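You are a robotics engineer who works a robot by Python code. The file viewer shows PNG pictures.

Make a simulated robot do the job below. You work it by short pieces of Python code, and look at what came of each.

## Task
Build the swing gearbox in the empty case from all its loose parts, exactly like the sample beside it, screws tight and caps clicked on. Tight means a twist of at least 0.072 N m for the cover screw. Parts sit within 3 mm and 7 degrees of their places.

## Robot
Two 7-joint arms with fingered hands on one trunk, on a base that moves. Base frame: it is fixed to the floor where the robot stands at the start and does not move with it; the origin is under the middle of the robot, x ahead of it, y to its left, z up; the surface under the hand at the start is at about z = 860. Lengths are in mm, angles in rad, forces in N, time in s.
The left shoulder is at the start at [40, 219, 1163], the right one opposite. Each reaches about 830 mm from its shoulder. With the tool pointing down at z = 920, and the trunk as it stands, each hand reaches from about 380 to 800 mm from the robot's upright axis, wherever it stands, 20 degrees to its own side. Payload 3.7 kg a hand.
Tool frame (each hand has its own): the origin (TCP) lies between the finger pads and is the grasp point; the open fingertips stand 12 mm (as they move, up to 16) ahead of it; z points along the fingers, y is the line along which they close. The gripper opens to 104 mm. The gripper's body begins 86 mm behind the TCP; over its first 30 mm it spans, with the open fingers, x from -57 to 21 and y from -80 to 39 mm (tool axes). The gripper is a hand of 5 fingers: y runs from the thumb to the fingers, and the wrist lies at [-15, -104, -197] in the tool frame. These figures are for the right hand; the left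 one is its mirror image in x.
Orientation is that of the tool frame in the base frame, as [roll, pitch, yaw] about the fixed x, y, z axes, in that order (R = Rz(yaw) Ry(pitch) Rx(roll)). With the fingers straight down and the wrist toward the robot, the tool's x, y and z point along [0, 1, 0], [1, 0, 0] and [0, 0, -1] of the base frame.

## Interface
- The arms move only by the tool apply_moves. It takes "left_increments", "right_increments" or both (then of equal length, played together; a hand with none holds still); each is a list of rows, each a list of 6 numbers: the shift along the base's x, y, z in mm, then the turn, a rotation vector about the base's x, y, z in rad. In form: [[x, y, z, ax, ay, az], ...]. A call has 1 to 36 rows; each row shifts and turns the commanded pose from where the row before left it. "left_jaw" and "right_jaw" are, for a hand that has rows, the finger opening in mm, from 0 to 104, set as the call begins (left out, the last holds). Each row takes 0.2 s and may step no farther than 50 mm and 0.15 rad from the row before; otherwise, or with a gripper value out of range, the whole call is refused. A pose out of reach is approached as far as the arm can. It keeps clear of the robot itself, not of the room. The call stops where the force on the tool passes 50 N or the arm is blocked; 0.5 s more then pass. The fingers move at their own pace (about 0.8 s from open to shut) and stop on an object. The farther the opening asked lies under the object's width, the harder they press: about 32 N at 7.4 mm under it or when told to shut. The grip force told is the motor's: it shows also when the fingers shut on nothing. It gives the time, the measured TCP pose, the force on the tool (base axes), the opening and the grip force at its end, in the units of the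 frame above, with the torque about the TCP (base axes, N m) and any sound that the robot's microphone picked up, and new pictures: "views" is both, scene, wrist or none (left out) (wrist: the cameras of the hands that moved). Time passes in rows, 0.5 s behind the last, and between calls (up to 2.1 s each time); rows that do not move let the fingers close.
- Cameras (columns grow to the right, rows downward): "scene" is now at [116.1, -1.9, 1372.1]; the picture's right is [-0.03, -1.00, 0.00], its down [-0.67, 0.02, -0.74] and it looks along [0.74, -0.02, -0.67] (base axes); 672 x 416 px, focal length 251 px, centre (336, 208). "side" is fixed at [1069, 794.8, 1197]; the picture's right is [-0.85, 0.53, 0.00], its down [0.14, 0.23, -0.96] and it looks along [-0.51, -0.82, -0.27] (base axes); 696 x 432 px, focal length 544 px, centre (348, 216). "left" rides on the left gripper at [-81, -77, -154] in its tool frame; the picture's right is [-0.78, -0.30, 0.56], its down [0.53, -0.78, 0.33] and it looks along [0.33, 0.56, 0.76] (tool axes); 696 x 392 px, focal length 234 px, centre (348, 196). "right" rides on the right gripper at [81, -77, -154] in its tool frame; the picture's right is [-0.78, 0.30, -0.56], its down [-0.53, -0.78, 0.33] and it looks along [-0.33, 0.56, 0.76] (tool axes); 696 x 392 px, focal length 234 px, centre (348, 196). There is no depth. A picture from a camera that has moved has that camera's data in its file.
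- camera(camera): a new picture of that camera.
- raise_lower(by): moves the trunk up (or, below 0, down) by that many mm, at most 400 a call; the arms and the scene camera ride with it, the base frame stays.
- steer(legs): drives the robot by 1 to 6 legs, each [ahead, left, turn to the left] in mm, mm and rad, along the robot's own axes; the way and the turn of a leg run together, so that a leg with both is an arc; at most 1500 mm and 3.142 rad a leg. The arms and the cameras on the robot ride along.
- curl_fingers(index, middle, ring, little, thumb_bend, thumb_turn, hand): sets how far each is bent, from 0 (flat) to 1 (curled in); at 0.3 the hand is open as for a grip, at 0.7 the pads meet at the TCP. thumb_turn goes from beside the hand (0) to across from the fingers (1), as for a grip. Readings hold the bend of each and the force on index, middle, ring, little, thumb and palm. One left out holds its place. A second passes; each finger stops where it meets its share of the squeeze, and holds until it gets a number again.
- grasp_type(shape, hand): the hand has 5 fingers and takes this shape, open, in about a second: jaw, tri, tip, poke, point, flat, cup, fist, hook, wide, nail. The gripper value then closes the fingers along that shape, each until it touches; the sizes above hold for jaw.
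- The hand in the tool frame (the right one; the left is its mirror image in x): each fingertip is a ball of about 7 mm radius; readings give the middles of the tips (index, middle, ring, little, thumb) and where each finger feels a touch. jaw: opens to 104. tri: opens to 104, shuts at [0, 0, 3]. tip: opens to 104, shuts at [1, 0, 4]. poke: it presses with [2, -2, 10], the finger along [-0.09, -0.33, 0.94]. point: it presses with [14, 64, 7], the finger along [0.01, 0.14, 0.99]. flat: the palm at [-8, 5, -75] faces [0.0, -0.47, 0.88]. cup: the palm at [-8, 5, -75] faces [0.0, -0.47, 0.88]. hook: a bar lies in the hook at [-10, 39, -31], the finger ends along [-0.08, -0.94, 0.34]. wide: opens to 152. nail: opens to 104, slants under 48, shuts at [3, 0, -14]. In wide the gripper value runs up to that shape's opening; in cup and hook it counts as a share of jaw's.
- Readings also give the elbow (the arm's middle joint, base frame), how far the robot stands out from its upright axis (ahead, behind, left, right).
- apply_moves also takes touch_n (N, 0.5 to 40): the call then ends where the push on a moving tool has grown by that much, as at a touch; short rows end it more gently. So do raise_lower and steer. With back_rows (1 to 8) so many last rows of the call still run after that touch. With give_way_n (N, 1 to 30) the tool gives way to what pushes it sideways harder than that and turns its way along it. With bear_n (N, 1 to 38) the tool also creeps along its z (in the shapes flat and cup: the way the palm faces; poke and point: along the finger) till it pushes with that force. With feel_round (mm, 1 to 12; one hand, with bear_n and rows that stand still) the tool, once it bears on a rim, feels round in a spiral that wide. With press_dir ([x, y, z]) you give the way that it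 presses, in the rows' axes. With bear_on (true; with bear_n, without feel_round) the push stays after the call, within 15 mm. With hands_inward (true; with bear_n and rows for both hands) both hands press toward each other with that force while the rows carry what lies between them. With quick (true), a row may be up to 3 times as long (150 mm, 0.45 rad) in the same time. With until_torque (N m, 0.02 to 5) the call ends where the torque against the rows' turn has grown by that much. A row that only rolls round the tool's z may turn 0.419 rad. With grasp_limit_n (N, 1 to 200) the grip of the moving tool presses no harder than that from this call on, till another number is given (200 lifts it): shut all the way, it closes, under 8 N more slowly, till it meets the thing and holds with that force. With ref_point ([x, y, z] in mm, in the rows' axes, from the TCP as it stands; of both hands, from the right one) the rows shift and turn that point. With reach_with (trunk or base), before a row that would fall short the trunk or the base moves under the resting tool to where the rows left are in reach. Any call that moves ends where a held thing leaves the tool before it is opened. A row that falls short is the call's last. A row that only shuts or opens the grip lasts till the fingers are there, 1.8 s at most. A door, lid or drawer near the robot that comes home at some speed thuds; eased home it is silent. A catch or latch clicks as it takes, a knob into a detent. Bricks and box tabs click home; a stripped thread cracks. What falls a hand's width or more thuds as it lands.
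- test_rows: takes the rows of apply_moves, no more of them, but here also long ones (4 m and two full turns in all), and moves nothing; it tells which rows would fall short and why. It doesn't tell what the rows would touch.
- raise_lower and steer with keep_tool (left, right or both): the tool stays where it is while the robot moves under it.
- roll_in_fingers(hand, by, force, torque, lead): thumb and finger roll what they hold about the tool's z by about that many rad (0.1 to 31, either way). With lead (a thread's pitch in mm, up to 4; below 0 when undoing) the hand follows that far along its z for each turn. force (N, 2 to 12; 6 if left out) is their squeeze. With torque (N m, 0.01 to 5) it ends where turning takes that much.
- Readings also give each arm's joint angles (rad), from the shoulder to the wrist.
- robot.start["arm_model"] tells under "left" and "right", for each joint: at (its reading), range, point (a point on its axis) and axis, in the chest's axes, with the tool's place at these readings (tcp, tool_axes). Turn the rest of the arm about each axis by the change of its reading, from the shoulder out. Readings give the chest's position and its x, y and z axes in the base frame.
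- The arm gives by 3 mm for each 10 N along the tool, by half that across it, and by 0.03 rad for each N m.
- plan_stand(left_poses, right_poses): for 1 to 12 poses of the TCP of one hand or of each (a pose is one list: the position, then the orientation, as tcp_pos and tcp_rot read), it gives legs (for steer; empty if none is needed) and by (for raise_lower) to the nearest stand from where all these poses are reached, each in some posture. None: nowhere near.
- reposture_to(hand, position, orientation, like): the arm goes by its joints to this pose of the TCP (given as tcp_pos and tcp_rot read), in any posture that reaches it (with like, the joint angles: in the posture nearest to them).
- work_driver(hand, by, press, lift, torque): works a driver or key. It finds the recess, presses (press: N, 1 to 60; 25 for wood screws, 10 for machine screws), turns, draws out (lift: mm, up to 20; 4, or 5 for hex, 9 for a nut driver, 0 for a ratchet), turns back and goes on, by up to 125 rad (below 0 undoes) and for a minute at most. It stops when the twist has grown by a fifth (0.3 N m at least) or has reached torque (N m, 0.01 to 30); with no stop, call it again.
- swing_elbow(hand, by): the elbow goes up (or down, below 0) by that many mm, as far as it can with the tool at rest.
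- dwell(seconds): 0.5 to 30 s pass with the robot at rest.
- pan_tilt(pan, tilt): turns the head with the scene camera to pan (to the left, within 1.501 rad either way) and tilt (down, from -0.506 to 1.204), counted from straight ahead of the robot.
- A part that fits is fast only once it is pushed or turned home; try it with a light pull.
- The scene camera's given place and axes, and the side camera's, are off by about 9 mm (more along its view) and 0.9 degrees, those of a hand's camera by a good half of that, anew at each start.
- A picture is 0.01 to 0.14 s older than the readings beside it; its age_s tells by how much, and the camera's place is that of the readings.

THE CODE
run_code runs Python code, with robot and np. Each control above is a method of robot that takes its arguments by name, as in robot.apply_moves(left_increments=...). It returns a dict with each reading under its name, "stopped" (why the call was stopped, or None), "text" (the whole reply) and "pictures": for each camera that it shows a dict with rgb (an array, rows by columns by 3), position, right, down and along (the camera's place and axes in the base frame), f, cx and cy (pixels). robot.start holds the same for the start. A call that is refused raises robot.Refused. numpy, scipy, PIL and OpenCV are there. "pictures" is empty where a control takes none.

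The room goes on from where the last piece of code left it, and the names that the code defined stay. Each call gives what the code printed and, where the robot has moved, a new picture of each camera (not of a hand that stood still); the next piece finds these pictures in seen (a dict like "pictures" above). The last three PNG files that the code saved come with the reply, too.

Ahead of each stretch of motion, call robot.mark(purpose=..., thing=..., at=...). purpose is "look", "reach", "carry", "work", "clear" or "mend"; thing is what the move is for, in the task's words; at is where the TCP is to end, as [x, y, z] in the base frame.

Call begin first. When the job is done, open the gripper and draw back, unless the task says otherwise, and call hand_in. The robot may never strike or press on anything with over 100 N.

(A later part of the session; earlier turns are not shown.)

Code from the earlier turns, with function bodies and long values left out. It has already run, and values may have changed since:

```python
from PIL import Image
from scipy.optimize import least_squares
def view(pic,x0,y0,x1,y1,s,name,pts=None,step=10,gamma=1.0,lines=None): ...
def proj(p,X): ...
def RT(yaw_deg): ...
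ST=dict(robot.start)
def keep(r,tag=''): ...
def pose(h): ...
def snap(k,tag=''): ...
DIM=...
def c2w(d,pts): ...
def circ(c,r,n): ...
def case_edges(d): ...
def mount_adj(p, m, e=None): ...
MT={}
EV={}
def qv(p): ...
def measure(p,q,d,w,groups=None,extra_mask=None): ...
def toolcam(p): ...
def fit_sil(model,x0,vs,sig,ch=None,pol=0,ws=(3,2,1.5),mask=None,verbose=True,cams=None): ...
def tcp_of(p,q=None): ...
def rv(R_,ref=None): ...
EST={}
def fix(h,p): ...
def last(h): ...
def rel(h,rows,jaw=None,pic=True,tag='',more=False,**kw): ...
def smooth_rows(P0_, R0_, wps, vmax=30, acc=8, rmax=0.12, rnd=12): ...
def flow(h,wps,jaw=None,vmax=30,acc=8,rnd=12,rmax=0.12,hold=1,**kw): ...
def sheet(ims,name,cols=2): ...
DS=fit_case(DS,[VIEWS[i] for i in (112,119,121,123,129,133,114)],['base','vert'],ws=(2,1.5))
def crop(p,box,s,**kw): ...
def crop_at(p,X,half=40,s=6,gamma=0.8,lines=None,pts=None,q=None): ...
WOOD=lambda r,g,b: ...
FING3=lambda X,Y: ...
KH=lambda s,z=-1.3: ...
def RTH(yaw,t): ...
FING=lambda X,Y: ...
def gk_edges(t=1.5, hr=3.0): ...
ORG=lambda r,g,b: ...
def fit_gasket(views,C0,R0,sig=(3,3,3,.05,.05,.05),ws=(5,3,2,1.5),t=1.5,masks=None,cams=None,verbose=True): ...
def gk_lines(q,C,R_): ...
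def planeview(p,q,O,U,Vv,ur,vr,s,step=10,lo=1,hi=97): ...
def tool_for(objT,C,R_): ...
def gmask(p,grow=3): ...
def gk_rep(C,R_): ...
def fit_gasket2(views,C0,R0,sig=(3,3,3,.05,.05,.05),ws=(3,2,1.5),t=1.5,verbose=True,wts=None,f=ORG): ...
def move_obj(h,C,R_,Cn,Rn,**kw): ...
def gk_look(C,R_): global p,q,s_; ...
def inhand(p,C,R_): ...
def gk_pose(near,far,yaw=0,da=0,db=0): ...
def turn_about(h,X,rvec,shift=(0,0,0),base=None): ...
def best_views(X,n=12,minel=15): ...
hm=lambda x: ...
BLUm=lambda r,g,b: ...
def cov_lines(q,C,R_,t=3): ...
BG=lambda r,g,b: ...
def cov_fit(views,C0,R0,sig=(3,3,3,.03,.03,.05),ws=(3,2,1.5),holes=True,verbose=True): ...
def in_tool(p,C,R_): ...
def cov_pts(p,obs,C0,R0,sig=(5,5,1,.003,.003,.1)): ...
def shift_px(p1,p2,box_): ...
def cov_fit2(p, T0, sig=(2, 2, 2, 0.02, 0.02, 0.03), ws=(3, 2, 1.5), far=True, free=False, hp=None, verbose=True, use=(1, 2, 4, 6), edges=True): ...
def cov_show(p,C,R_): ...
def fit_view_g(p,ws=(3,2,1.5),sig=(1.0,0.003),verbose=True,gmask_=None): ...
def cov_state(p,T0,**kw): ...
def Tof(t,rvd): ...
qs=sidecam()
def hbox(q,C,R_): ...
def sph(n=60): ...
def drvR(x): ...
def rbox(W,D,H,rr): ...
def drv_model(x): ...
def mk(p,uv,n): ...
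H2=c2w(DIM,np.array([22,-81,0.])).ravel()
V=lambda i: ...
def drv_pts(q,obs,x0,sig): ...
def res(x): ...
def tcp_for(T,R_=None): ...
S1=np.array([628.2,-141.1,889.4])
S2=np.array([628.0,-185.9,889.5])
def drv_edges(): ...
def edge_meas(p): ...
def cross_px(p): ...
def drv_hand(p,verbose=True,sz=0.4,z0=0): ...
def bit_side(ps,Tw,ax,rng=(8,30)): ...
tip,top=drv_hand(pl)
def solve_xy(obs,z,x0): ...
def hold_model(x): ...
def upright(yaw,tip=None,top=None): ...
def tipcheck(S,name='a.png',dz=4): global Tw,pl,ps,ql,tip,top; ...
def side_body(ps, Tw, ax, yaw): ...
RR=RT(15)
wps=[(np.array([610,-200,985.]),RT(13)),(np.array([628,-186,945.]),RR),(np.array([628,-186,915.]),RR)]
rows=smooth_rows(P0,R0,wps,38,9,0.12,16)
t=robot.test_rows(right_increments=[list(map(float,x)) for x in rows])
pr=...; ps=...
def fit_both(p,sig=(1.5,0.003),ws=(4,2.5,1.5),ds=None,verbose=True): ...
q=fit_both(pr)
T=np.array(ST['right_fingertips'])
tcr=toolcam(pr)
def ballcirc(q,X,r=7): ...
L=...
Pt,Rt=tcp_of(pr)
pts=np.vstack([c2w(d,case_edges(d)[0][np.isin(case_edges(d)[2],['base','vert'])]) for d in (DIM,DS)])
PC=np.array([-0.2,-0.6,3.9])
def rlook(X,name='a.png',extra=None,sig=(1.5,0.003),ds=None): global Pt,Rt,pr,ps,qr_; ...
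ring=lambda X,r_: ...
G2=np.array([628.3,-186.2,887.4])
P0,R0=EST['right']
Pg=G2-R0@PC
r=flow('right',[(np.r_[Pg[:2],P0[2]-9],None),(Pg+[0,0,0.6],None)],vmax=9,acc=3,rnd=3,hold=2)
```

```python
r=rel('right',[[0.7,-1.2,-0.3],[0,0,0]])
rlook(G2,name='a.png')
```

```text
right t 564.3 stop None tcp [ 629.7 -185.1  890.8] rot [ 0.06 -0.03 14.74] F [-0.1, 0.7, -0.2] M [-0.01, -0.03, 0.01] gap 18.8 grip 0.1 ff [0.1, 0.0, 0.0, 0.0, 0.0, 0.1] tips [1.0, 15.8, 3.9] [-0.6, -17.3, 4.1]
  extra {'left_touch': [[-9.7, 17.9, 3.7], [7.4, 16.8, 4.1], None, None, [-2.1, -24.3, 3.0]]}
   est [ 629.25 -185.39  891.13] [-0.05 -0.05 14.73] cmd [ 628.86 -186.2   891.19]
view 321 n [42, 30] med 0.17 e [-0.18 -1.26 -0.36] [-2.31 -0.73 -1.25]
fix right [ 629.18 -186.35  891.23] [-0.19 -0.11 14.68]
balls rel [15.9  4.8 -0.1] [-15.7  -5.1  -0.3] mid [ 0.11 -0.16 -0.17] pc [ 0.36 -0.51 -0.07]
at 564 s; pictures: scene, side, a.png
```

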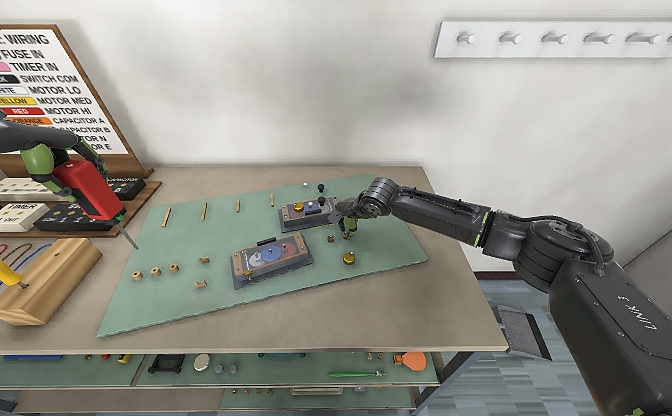

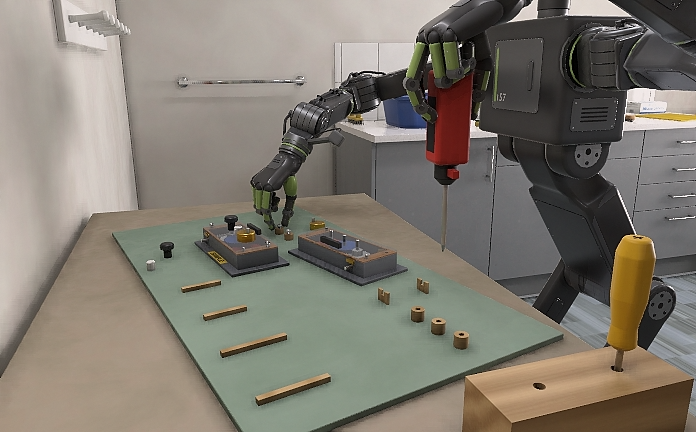

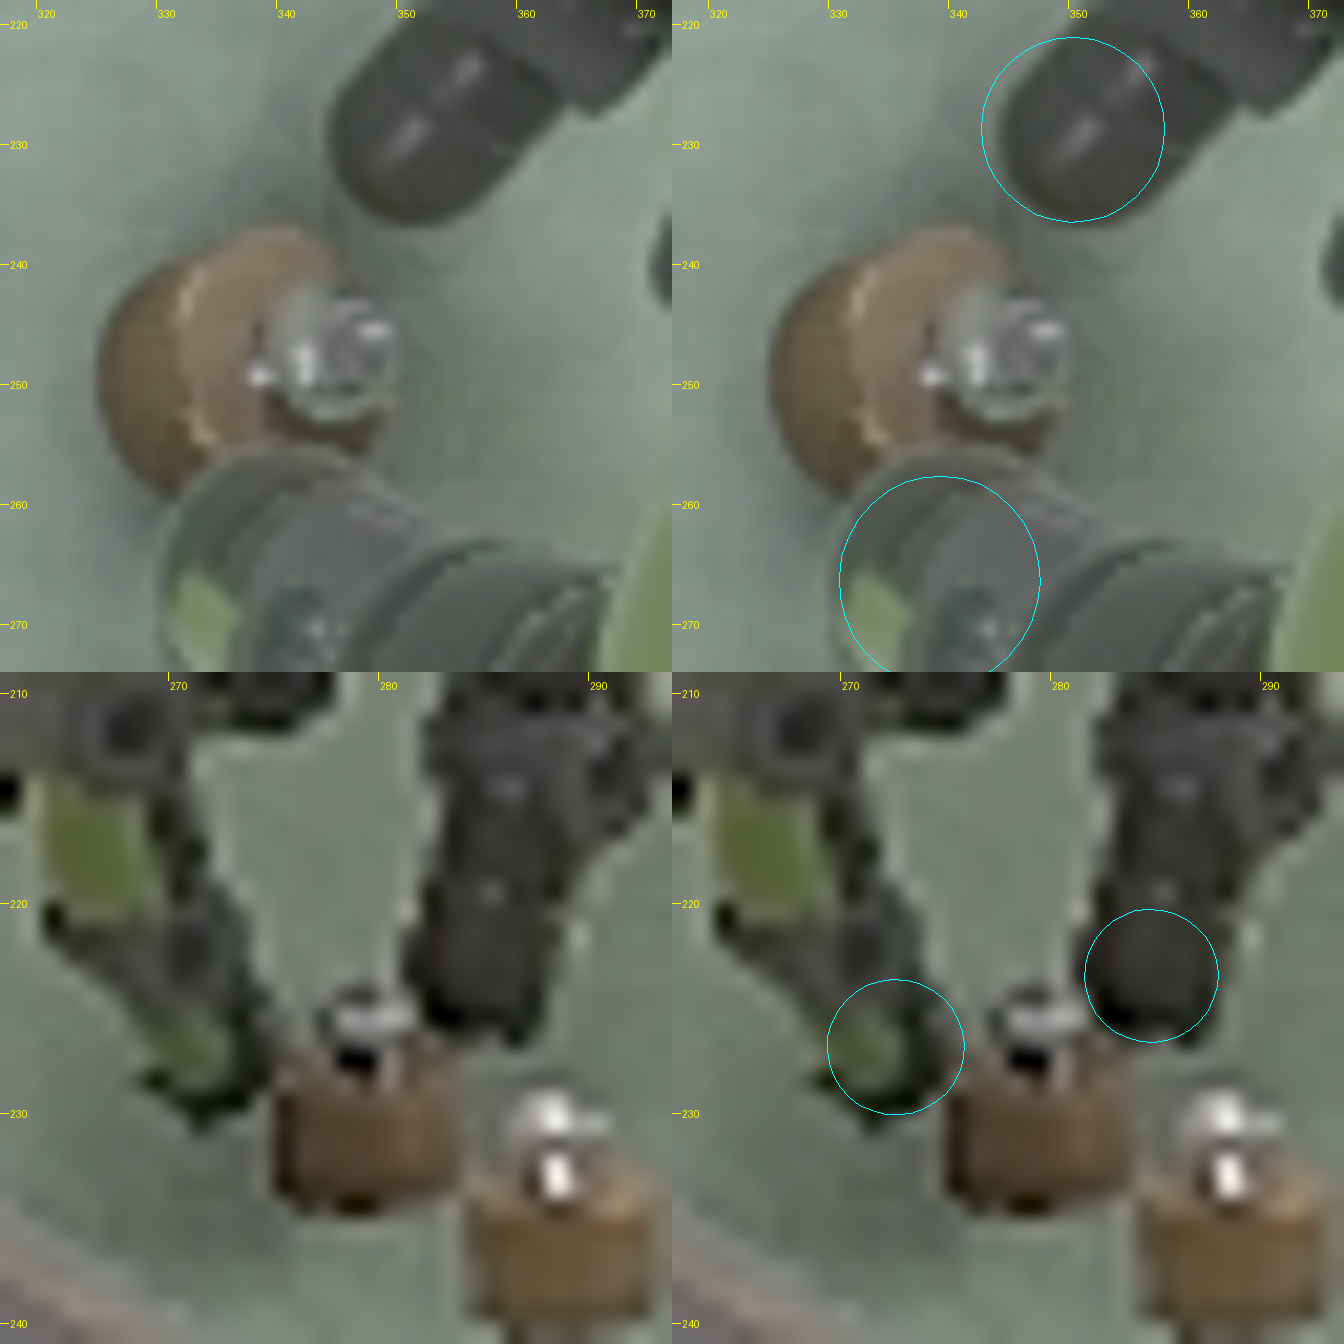

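```python
r=rel('right',[[0,0,0]]*3,jaw=0,grasp_limit_n=6,tag='screw shut'); p1=last('right')
P0=EST['right'][0]
robot.mark(purpose='carry',thing='cover screw',at=[float(P0[0]),float(P0[1]),float(P0[2]+8)])
r=rel('right',[[0,0,3],[0,0,5]],tag='screw lift'); p2=last('right'); ps=snap('side')
sheet([crop(p_,(315,215,375,275),11,gamma=0.65) for p_ in (pr,p1,p2)]+[crop(ps,(262,205,295,238),20)],'a.png',2)
```

```text
right t 565.8 stop None tcp [ 629.6 -184.8  891.1] rot [ 0.11  0.05 14.79] F [-0.4, -0.9, 0.3] M [0.0, 0.01, -0.03] gap 4.2 grip 3.3 ff [4.6, 0.0, 0.0, 0.0, 4.0, 0.1] tips [1.1, 7.4, 5.9] [-0.5, -11.3, 2.7]
  extra {'left_mean force': [-0.05, 0.13, -3.14], 'left_touch': [[-9.1, 17.8, 3.5], [7.7, 17.7, 3.9], None, None, [-0.2, -23.7, 2.4]], 'right_mean force': [0.17, 0.02, 0.34], 'right_touch': [[1.0, 4.1, 4.8], None, None, None, [1.6, -5.3, 3.2]]}
   est [ 629.34 -185.27  891.31] [-0.06 -0.06 14.74] cmd [ 629.18 -186.35  891.23]
right t 566.7 stop None tcp [ 629.9 -185.   900.2] rot [ 0.05  0.03 14.74] F [0.1, -0.1, 0.0] M [-0.03, -0.04, -0.03] gap 7.9 grip 2.9 ff [2.6, 0.0, 0.1, 0.1, 2.7, 0.0] tips [1.0, 8.0, 4.1] [-0.4, -11.7, 3.4]
  extra {'left_touch': [[-8.8, 17.9, 4.2], [6.9, 18.0, 3.7], None, None, [-0.4, -24.6, 2.6]], 'right_touch': [[1.6, 3.0, 3.8], None, None, None, [1.8, -6.4, 3.3]]}
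   est [ 629.53 -185.85  899.52] [ 0.   -0.   14.72] cmd [ 629.34 -185.27  899.31]
at 567 s; pictures: scene, right, side, a.png
```

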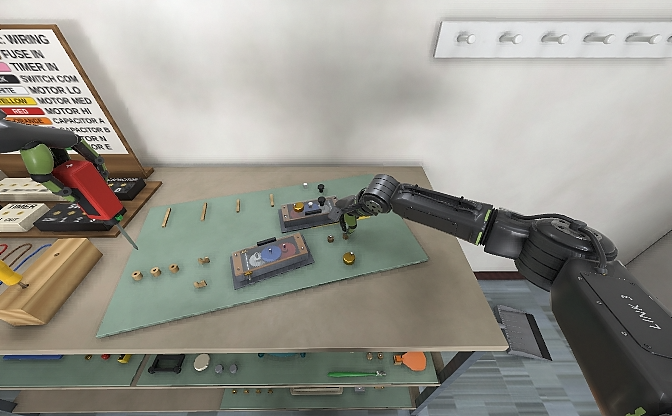

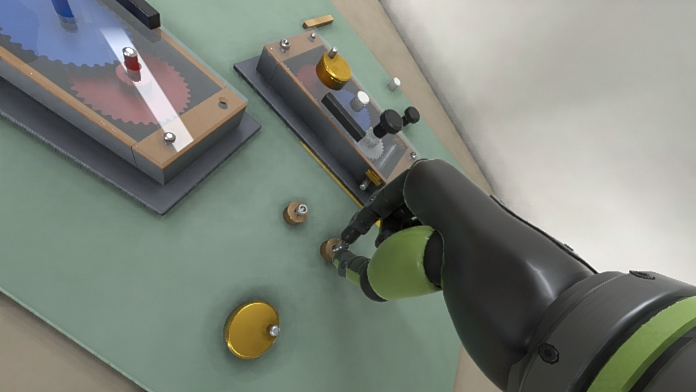

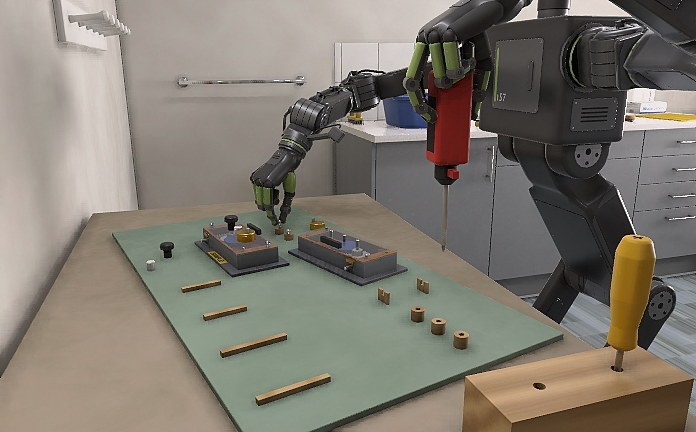

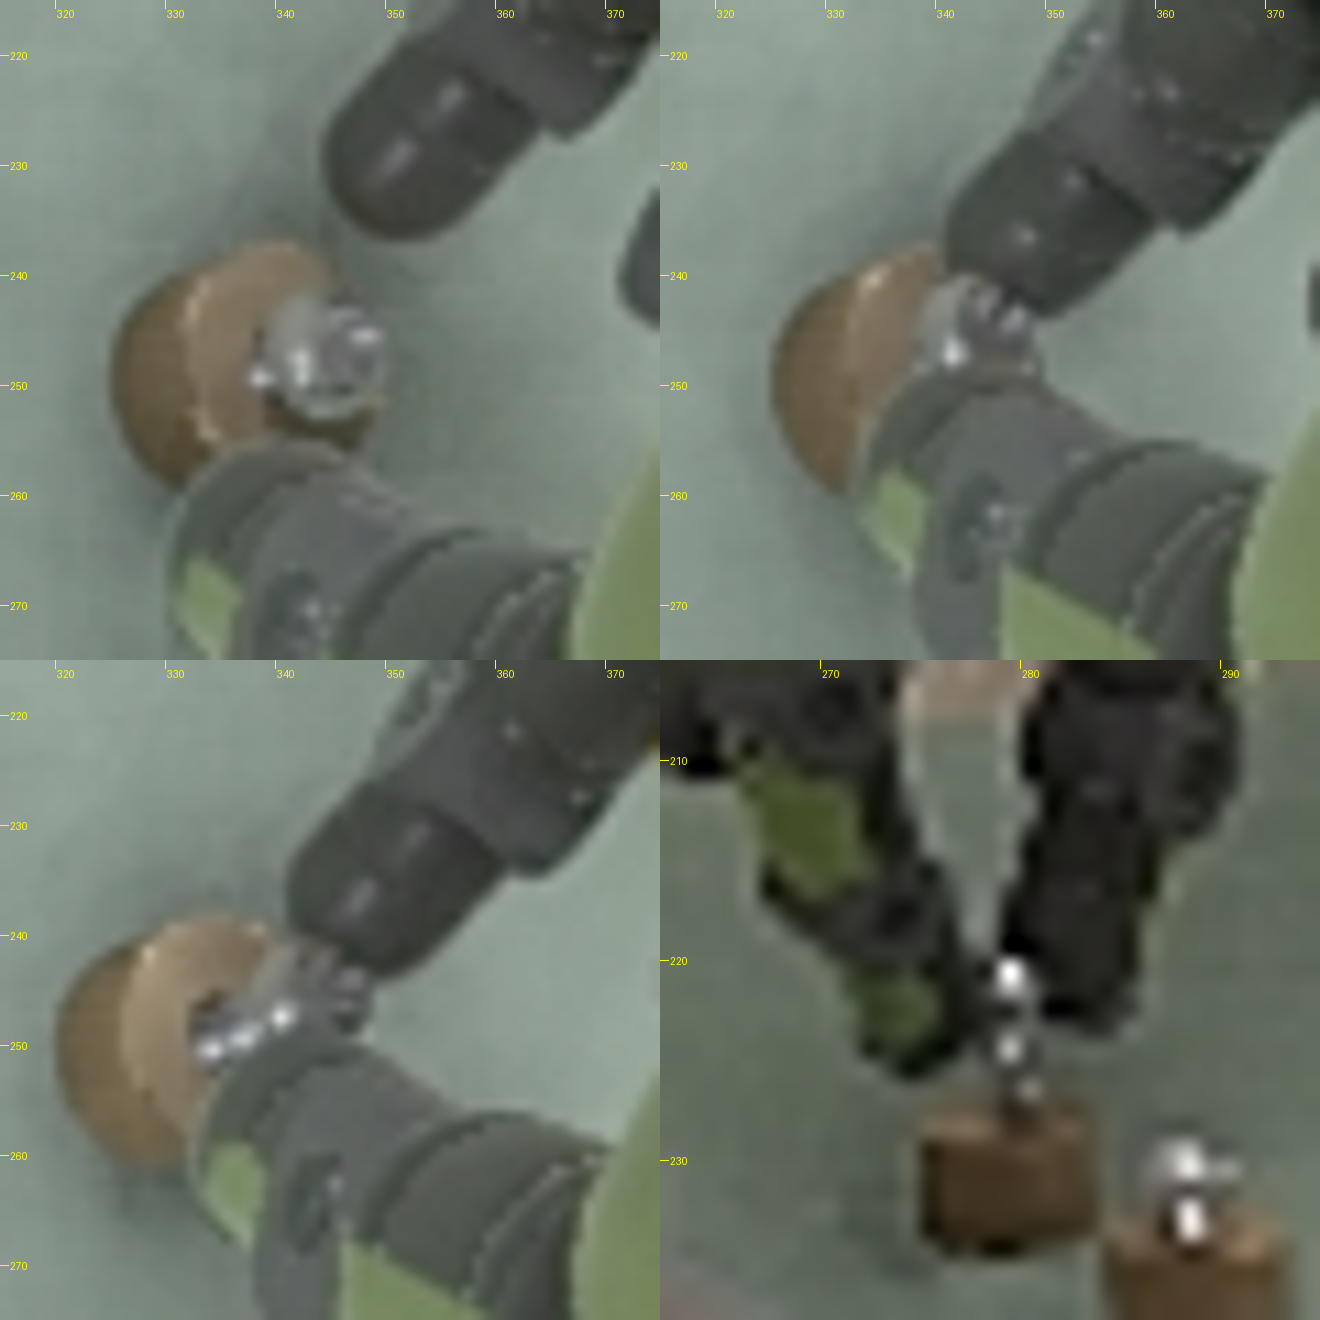

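```python
p3=snap('right'); ps=snap('side'); q=fit_both(p3); fix('right',p3); Pt,Rt=EST['right']; tcr=toolcam(p3)
print(shift_px(p2,p3,(336,238,350,250)))
def screw_lines(q,Hc,ax,L=15.3):
    # Hc: middle of the head, ax: unit vector from head to tip
    a=np.cross(ax,[1,0,0.]); a/=np.linalg.norm(a); b=np.cross(ax,a); t=np.linspace(0,2*np.pi,25)[:,None]; c=np.cos(t)*a+np.sin(t)*b
    return [proj(q,Hc+ax*s+c*r_) for s,r_ in ((-1.85,3.7),(1.85,4.7),(1.85+L,2.3))]+[proj(q,np.array([Hc,Hc+ax*(1.85+L)]))]
Hc=np.array([1.9,-1.6,3.7]); ims=[]
for ax in ([0,0,1.],[0,-0.15,1]):
    ax=np.array(ax)/np.linalg.norm(ax)
    ims.append(crop(p3,(322,230,358,266),18,gamma=0.65,lines=screw_lines(tcr,Hc,ax)))
    ims.append(crop(ps,(268,212,292,236),27,lines=screw_lines(qs,Pt+Rt@Hc,Rt@ax)))
ims+=[crop(p3,(322,230,358,266),18,gamma=0.65),crop(ps,(268,212,292,236),27)]
sheet([ims[i] for i in (4,0,2,5,1,3)],'a.png',3)
```

```text
view 326 n [43, 30] med 0.16 e [-0.39  0.66 -0.43] [-2.81 -1.47  0.17]
fix right [ 629.26 -187.24  899.  ] [-0.14 -0.03 14.69]
[-0.01  0.01]
at 567 s; pictures: a.png
```

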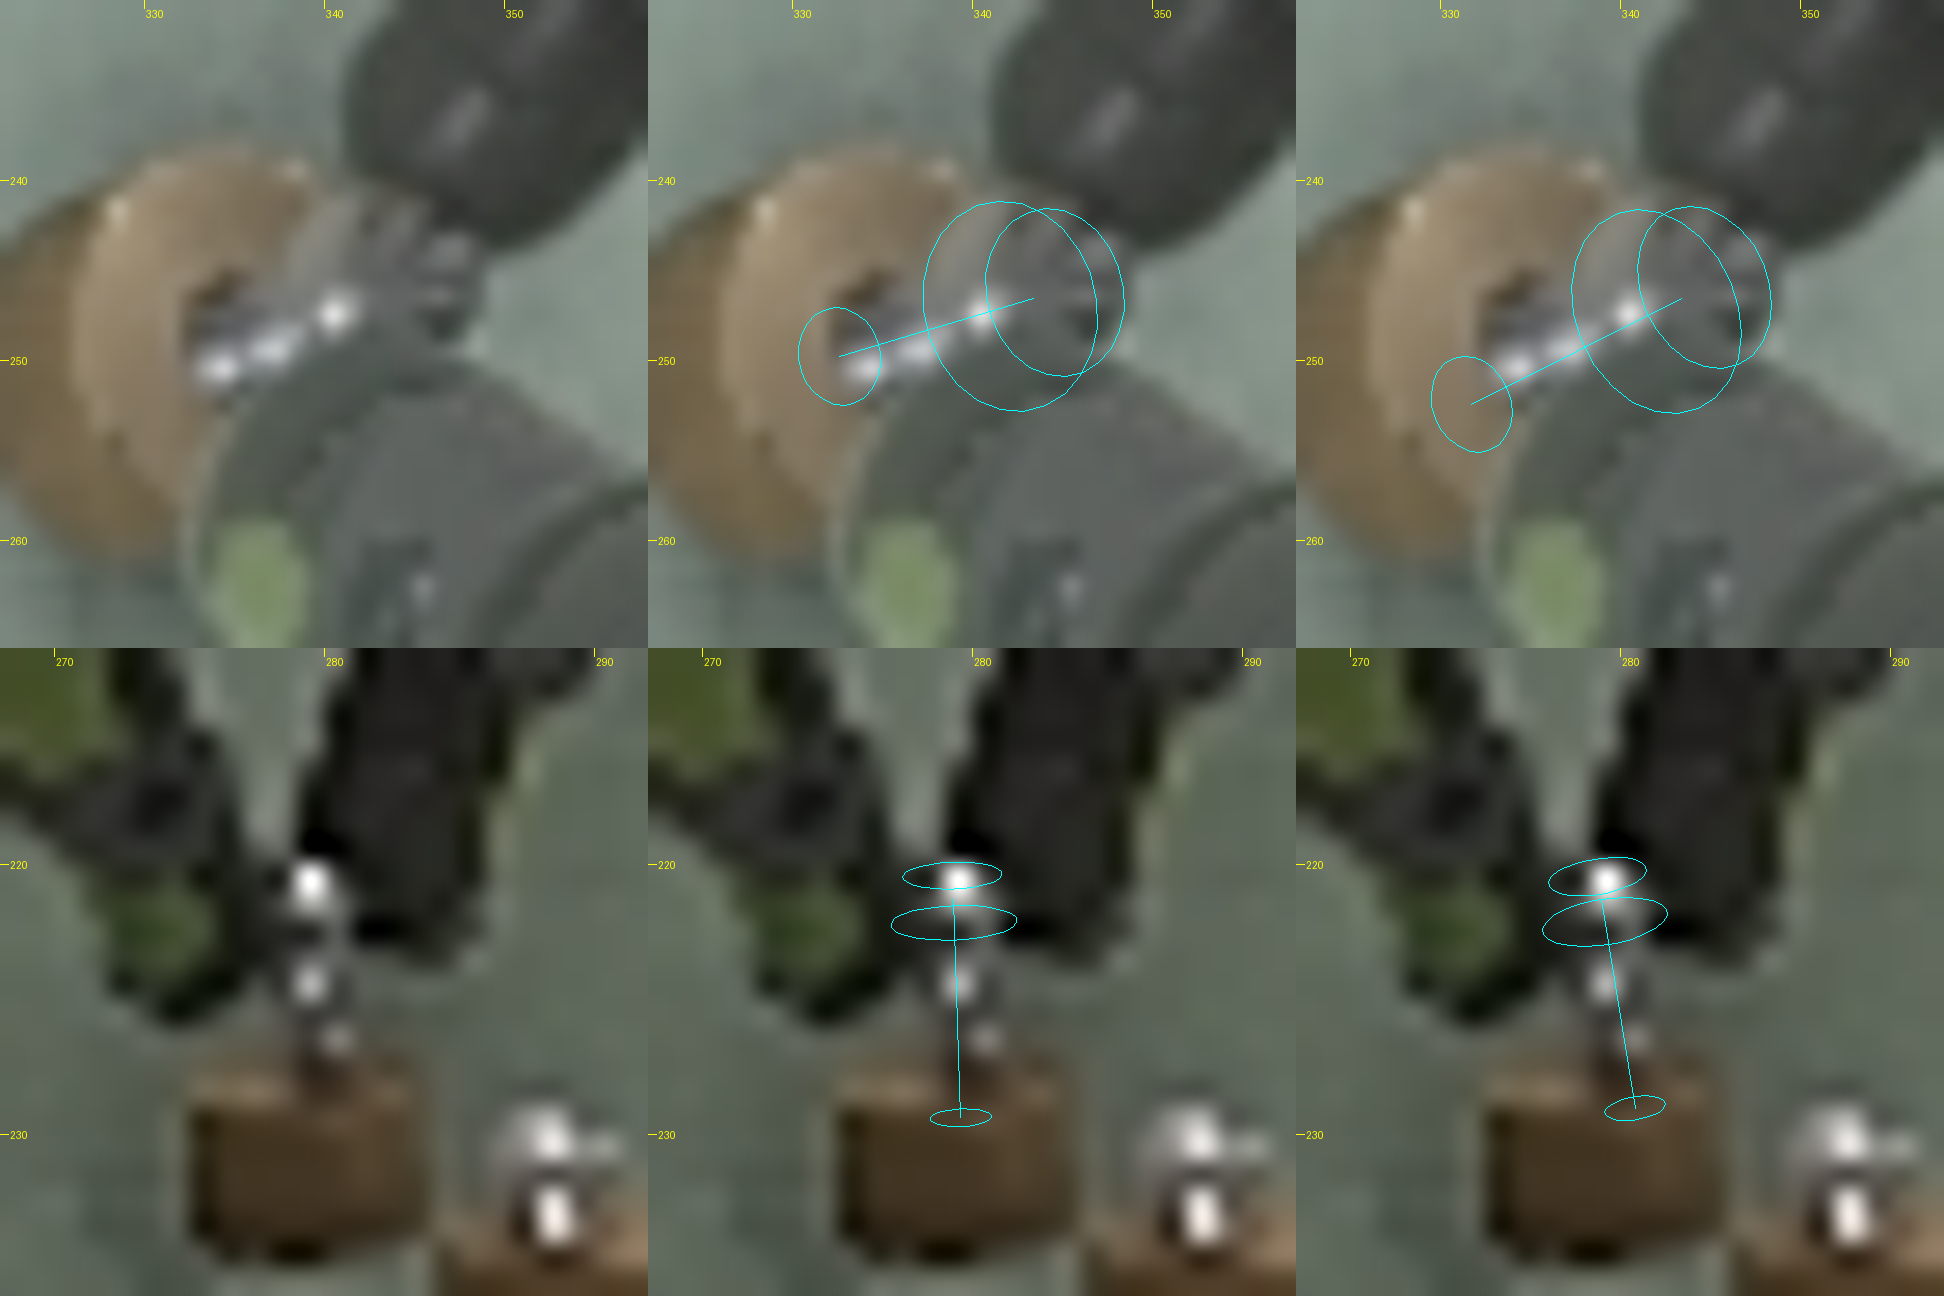

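```python
STIP=np.array([1.9,-3.0,20.8]); ZC=906.7
P0,R0=EST['right']; Pg=np.r_[H2[:2],ZC+3.5]-R0@STIP
robot.mark(purpose='carry',thing='cover screw',at=[float(v) for v in Pg])
r=flow('right',[(P0+[0,0,16],None),(np.r_[P0[0]+2,-120,945],None),(np.r_[Pg[:2],945],None),(Pg,None)],vmax=24,acc=6,rnd=12,hold=1,tag='screw over H2')
def slook(H,Hc,ax,name='a.png'):
    global pr,ps,Pt,Rt,qr_
    pr=last('right'); ps=snap('side'); qr_=fit_both(pr); fix('right',pr); Pt,Rt=EST['right']; ax=np.array(ax)/np.linalg.norm(ax)
    Tw_=Pt+Rt@(Hc+ax*17.15); print('screw end rel hole',(Tw_-np.r_[H[:2],ZC]).round(2))
    hl=[ring(np.r_[H[:2],ZC],3),ring(np.r_[H[:2],ZC-4],3)]; X=np.r_[H[:2],ZC+7]
    sheet([crop_at(pr,X,20,17,gamma=0.7),crop_at(pr,X,20,17,gamma=0.7,lines=screw_lines(qr_,Pt+Rt@Hc,Rt@ax)+[proj(qr_,l) for l in hl]),
           crop_at(ps,X,12,28,q=qs),crop_at(ps,X,12,28,q=qs,lines=screw_lines(qs,Pt+Rt@Hc,Rt@ax)+[proj(qs,l) for l in hl])],name,2)
Hc=np.array([1.9,-1.3,3.7]); slook(H2,Hc,[0,-0.09,1])
```

```text
rows 12
right t 569.2 stop None tcp [638.2 -48.4 930.5] rot [-0.03  0.2  14.74] F [-0.2, -0.5, -0.4] M [-0.01, -0.02, -0.02] gap 8.0 grip 3.3 ff [2.3, 0.0, 0.0, 0.0, 2.4, 0.1] tips [1.0, 8.0, 4.1] [-0.6, -11.5, 1.8]
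  extra {'left_touch': [[-10.1, 18.2, 4.4], [7.0, 18.2, 4.6], None, None, [-1.7, -24.5, 3.0]], 'right_touch': [[2.9, 2.8, 4.3], None, None, None, [2.7, -4.6, 3.6]]}
   est [637.87 -49.69 930.9 ] [-0.06  0.1  14.7 ] cmd [637.54 -51.13 931.  ]
view 328 n [46, 15] med 0.17 e [-0.33 -1.2  -0.32] [ 0.69 -2.64 -0.29]
fix right [638.06 -50.18 931.02] [ 0.03  0.01 14.67]
screw end rel hole [0.66 1.05 3.54]
at 569 s; pictures: scene, right, side, a.png
```

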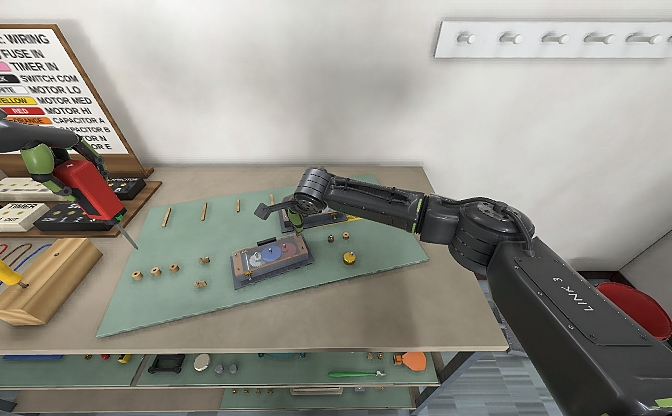

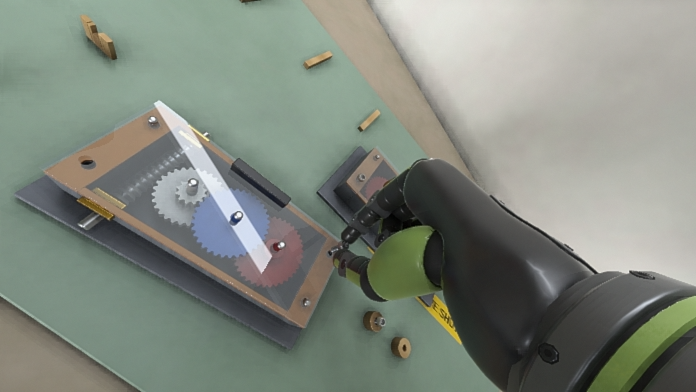

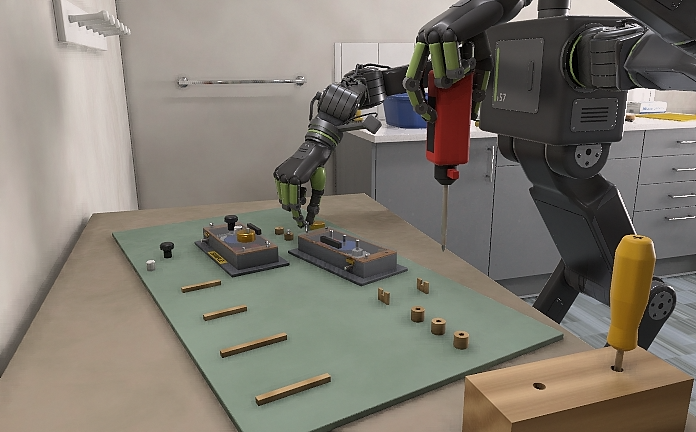

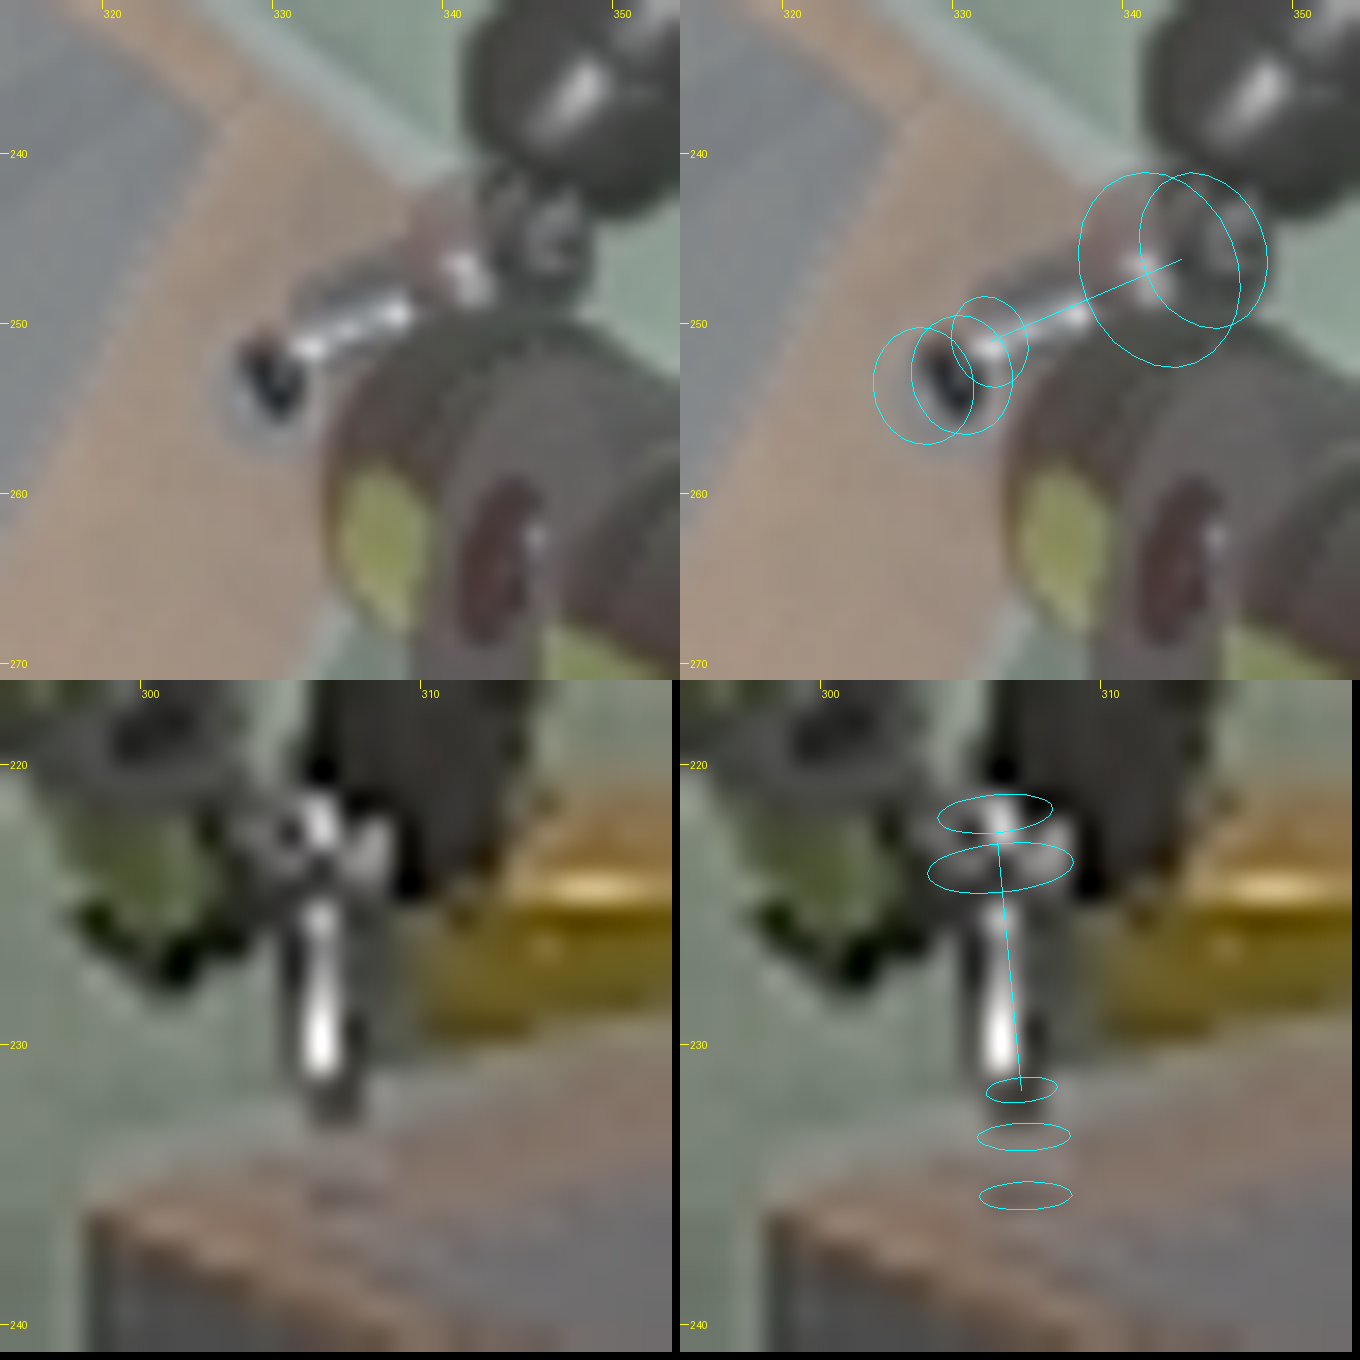

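```python
r=rel('right',[[-1.4,-1.1,-0.8],[0,0,-0.7],[0,0,0]])
slook(H2,Hc,[0.0,-0.06,1])
```

```text
right t 570.1 stop None tcp [637.4 -49.2 929.2] rot [-0.01  0.09 14.62] F [0.1, 0.1, -0.3] M [0.03, 0.02, 0.0] gap 8.0 grip 2.9 ff [2.4, 0.0, 0.1, 0.0, 2.4, 0.0] tips [1.0, 8.0, 4.1] [-0.6, -11.5, 1.8]
  extra {'left_touch': [[-9.2, 18.0, 4.0], [6.9, 18.2, 3.6], None, None, [-1.9, -24.3, 2.9]], 'right_touch': [[2.7, 3.8, 4.1], None, None, None, [1.9, -5.1, 2.6]]}
   est [636.89 -50.63 929.5 ] [-0.01  0.03 14.69] cmd [636.66 -51.28 929.52]
view 330 n [46, 17] med 0.19 e [-0.59 -0.87  0.4 ] [-0.17 -1.52 -1.54]
fix right [636.23 -52.24 930.33] [-0.07 -0.1  14.7 ]
screw end rel hole [-0.64 -0.91  2.8 ]
at 570 s; pictures: scene, side, a.png
```

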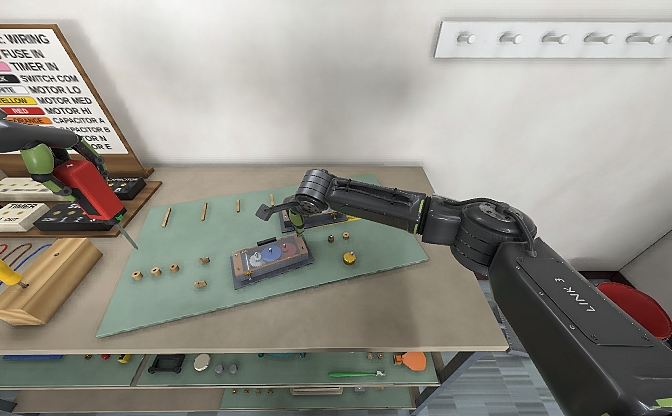

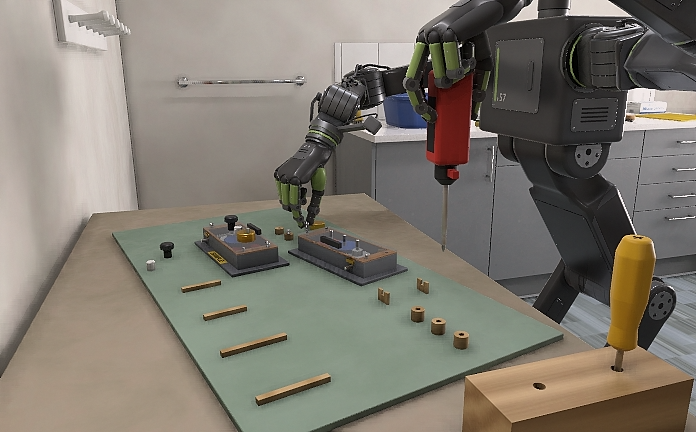

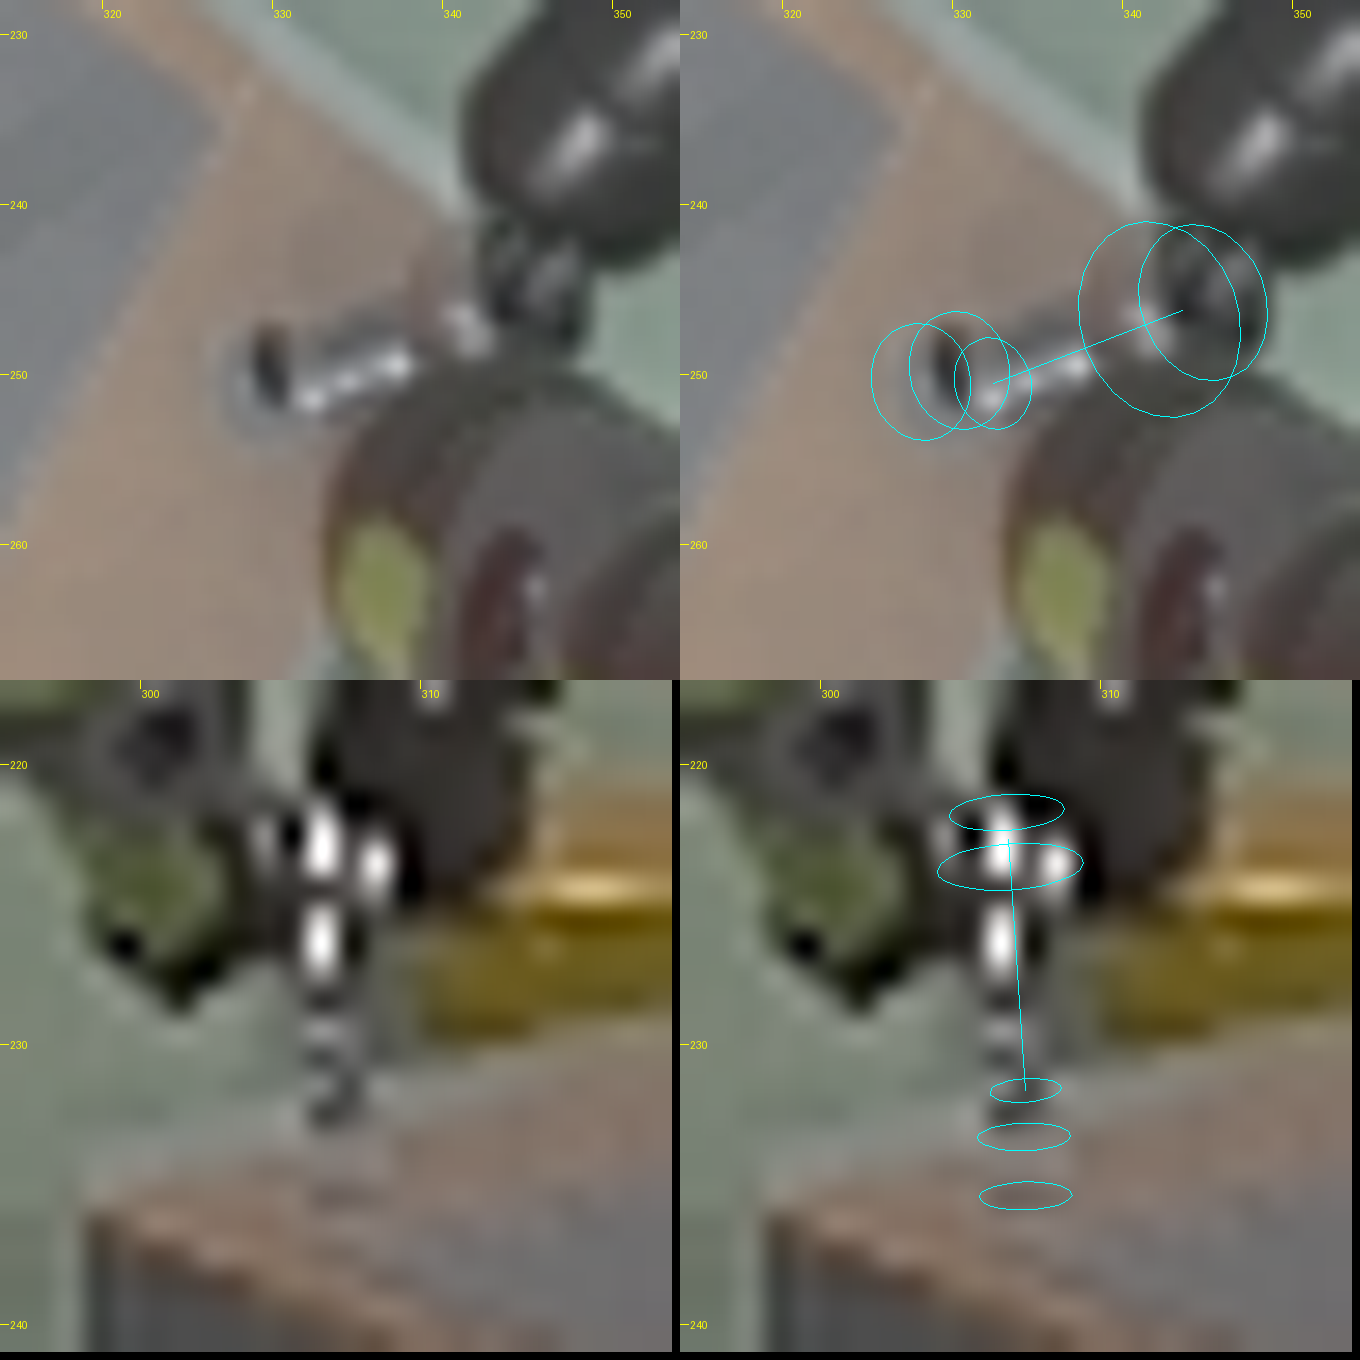

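```python
P0=EST['right'][0]
robot.mark(purpose='carry',thing='cover screw',at=[float(P0[0]),float(P0[1]+.5),float(P0[2]-8)])
r=rel('right',[[0,0.5,-1]]+[[0,0,-1.3]]*6+[[0,0,0]],touch_n=1.6)
slook(H2,Hc,[0.0,-0.06,1])
```

```text
right t 572.3 stop stopped in row 8 (right hand): the force on the tool changed by as much as was asked; the commanded pose now lies on the row's line, as far along as the tool got tcp [637.6 -50.3 920.7] rot [ 0.   -0.03 14.91] F [0.0, -1.1, -0.4] M [0.01, 0.01, -0.02] gap 3.4 grip 2.5 ff [0.5, 0.0, 0.0, 0.1, 0.9, 0.0] tips [2.0, 4.8, 2.4] [0.8, -7.8, 1.5]
  extra {'left_touch': [[-9.3, 18.1, 4.0], [7.2, 17.3, 3.4], None, None, [-2.7, -24.4, 3.5]], 'right_touch': [[5.4, 2.0, 4.2], None, None, None, [3.7, -4.3, 3.9]], 'stopped in row 8 (right hand)': "the force on the tool changed by as much as was asked; the commanded pose now lies on the row's line, as far along as the tool got"}
   est [637.79 -50.81 921.37] [-0.01 -0.02 14.81] cmd [636.23 -51.74 921.53]
view 332 n [46, 16] med 0.17 e [-1.06 -0.33 -0.41] [-0.59 -2.28 -0.09]
fix right [637.27 -51.75 921.88] [-0.07 -0.14 14.71]
screw end rel hole [ 0.42 -0.42 -5.65]
at 572 s; pictures: scene, right, side, a.png
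```

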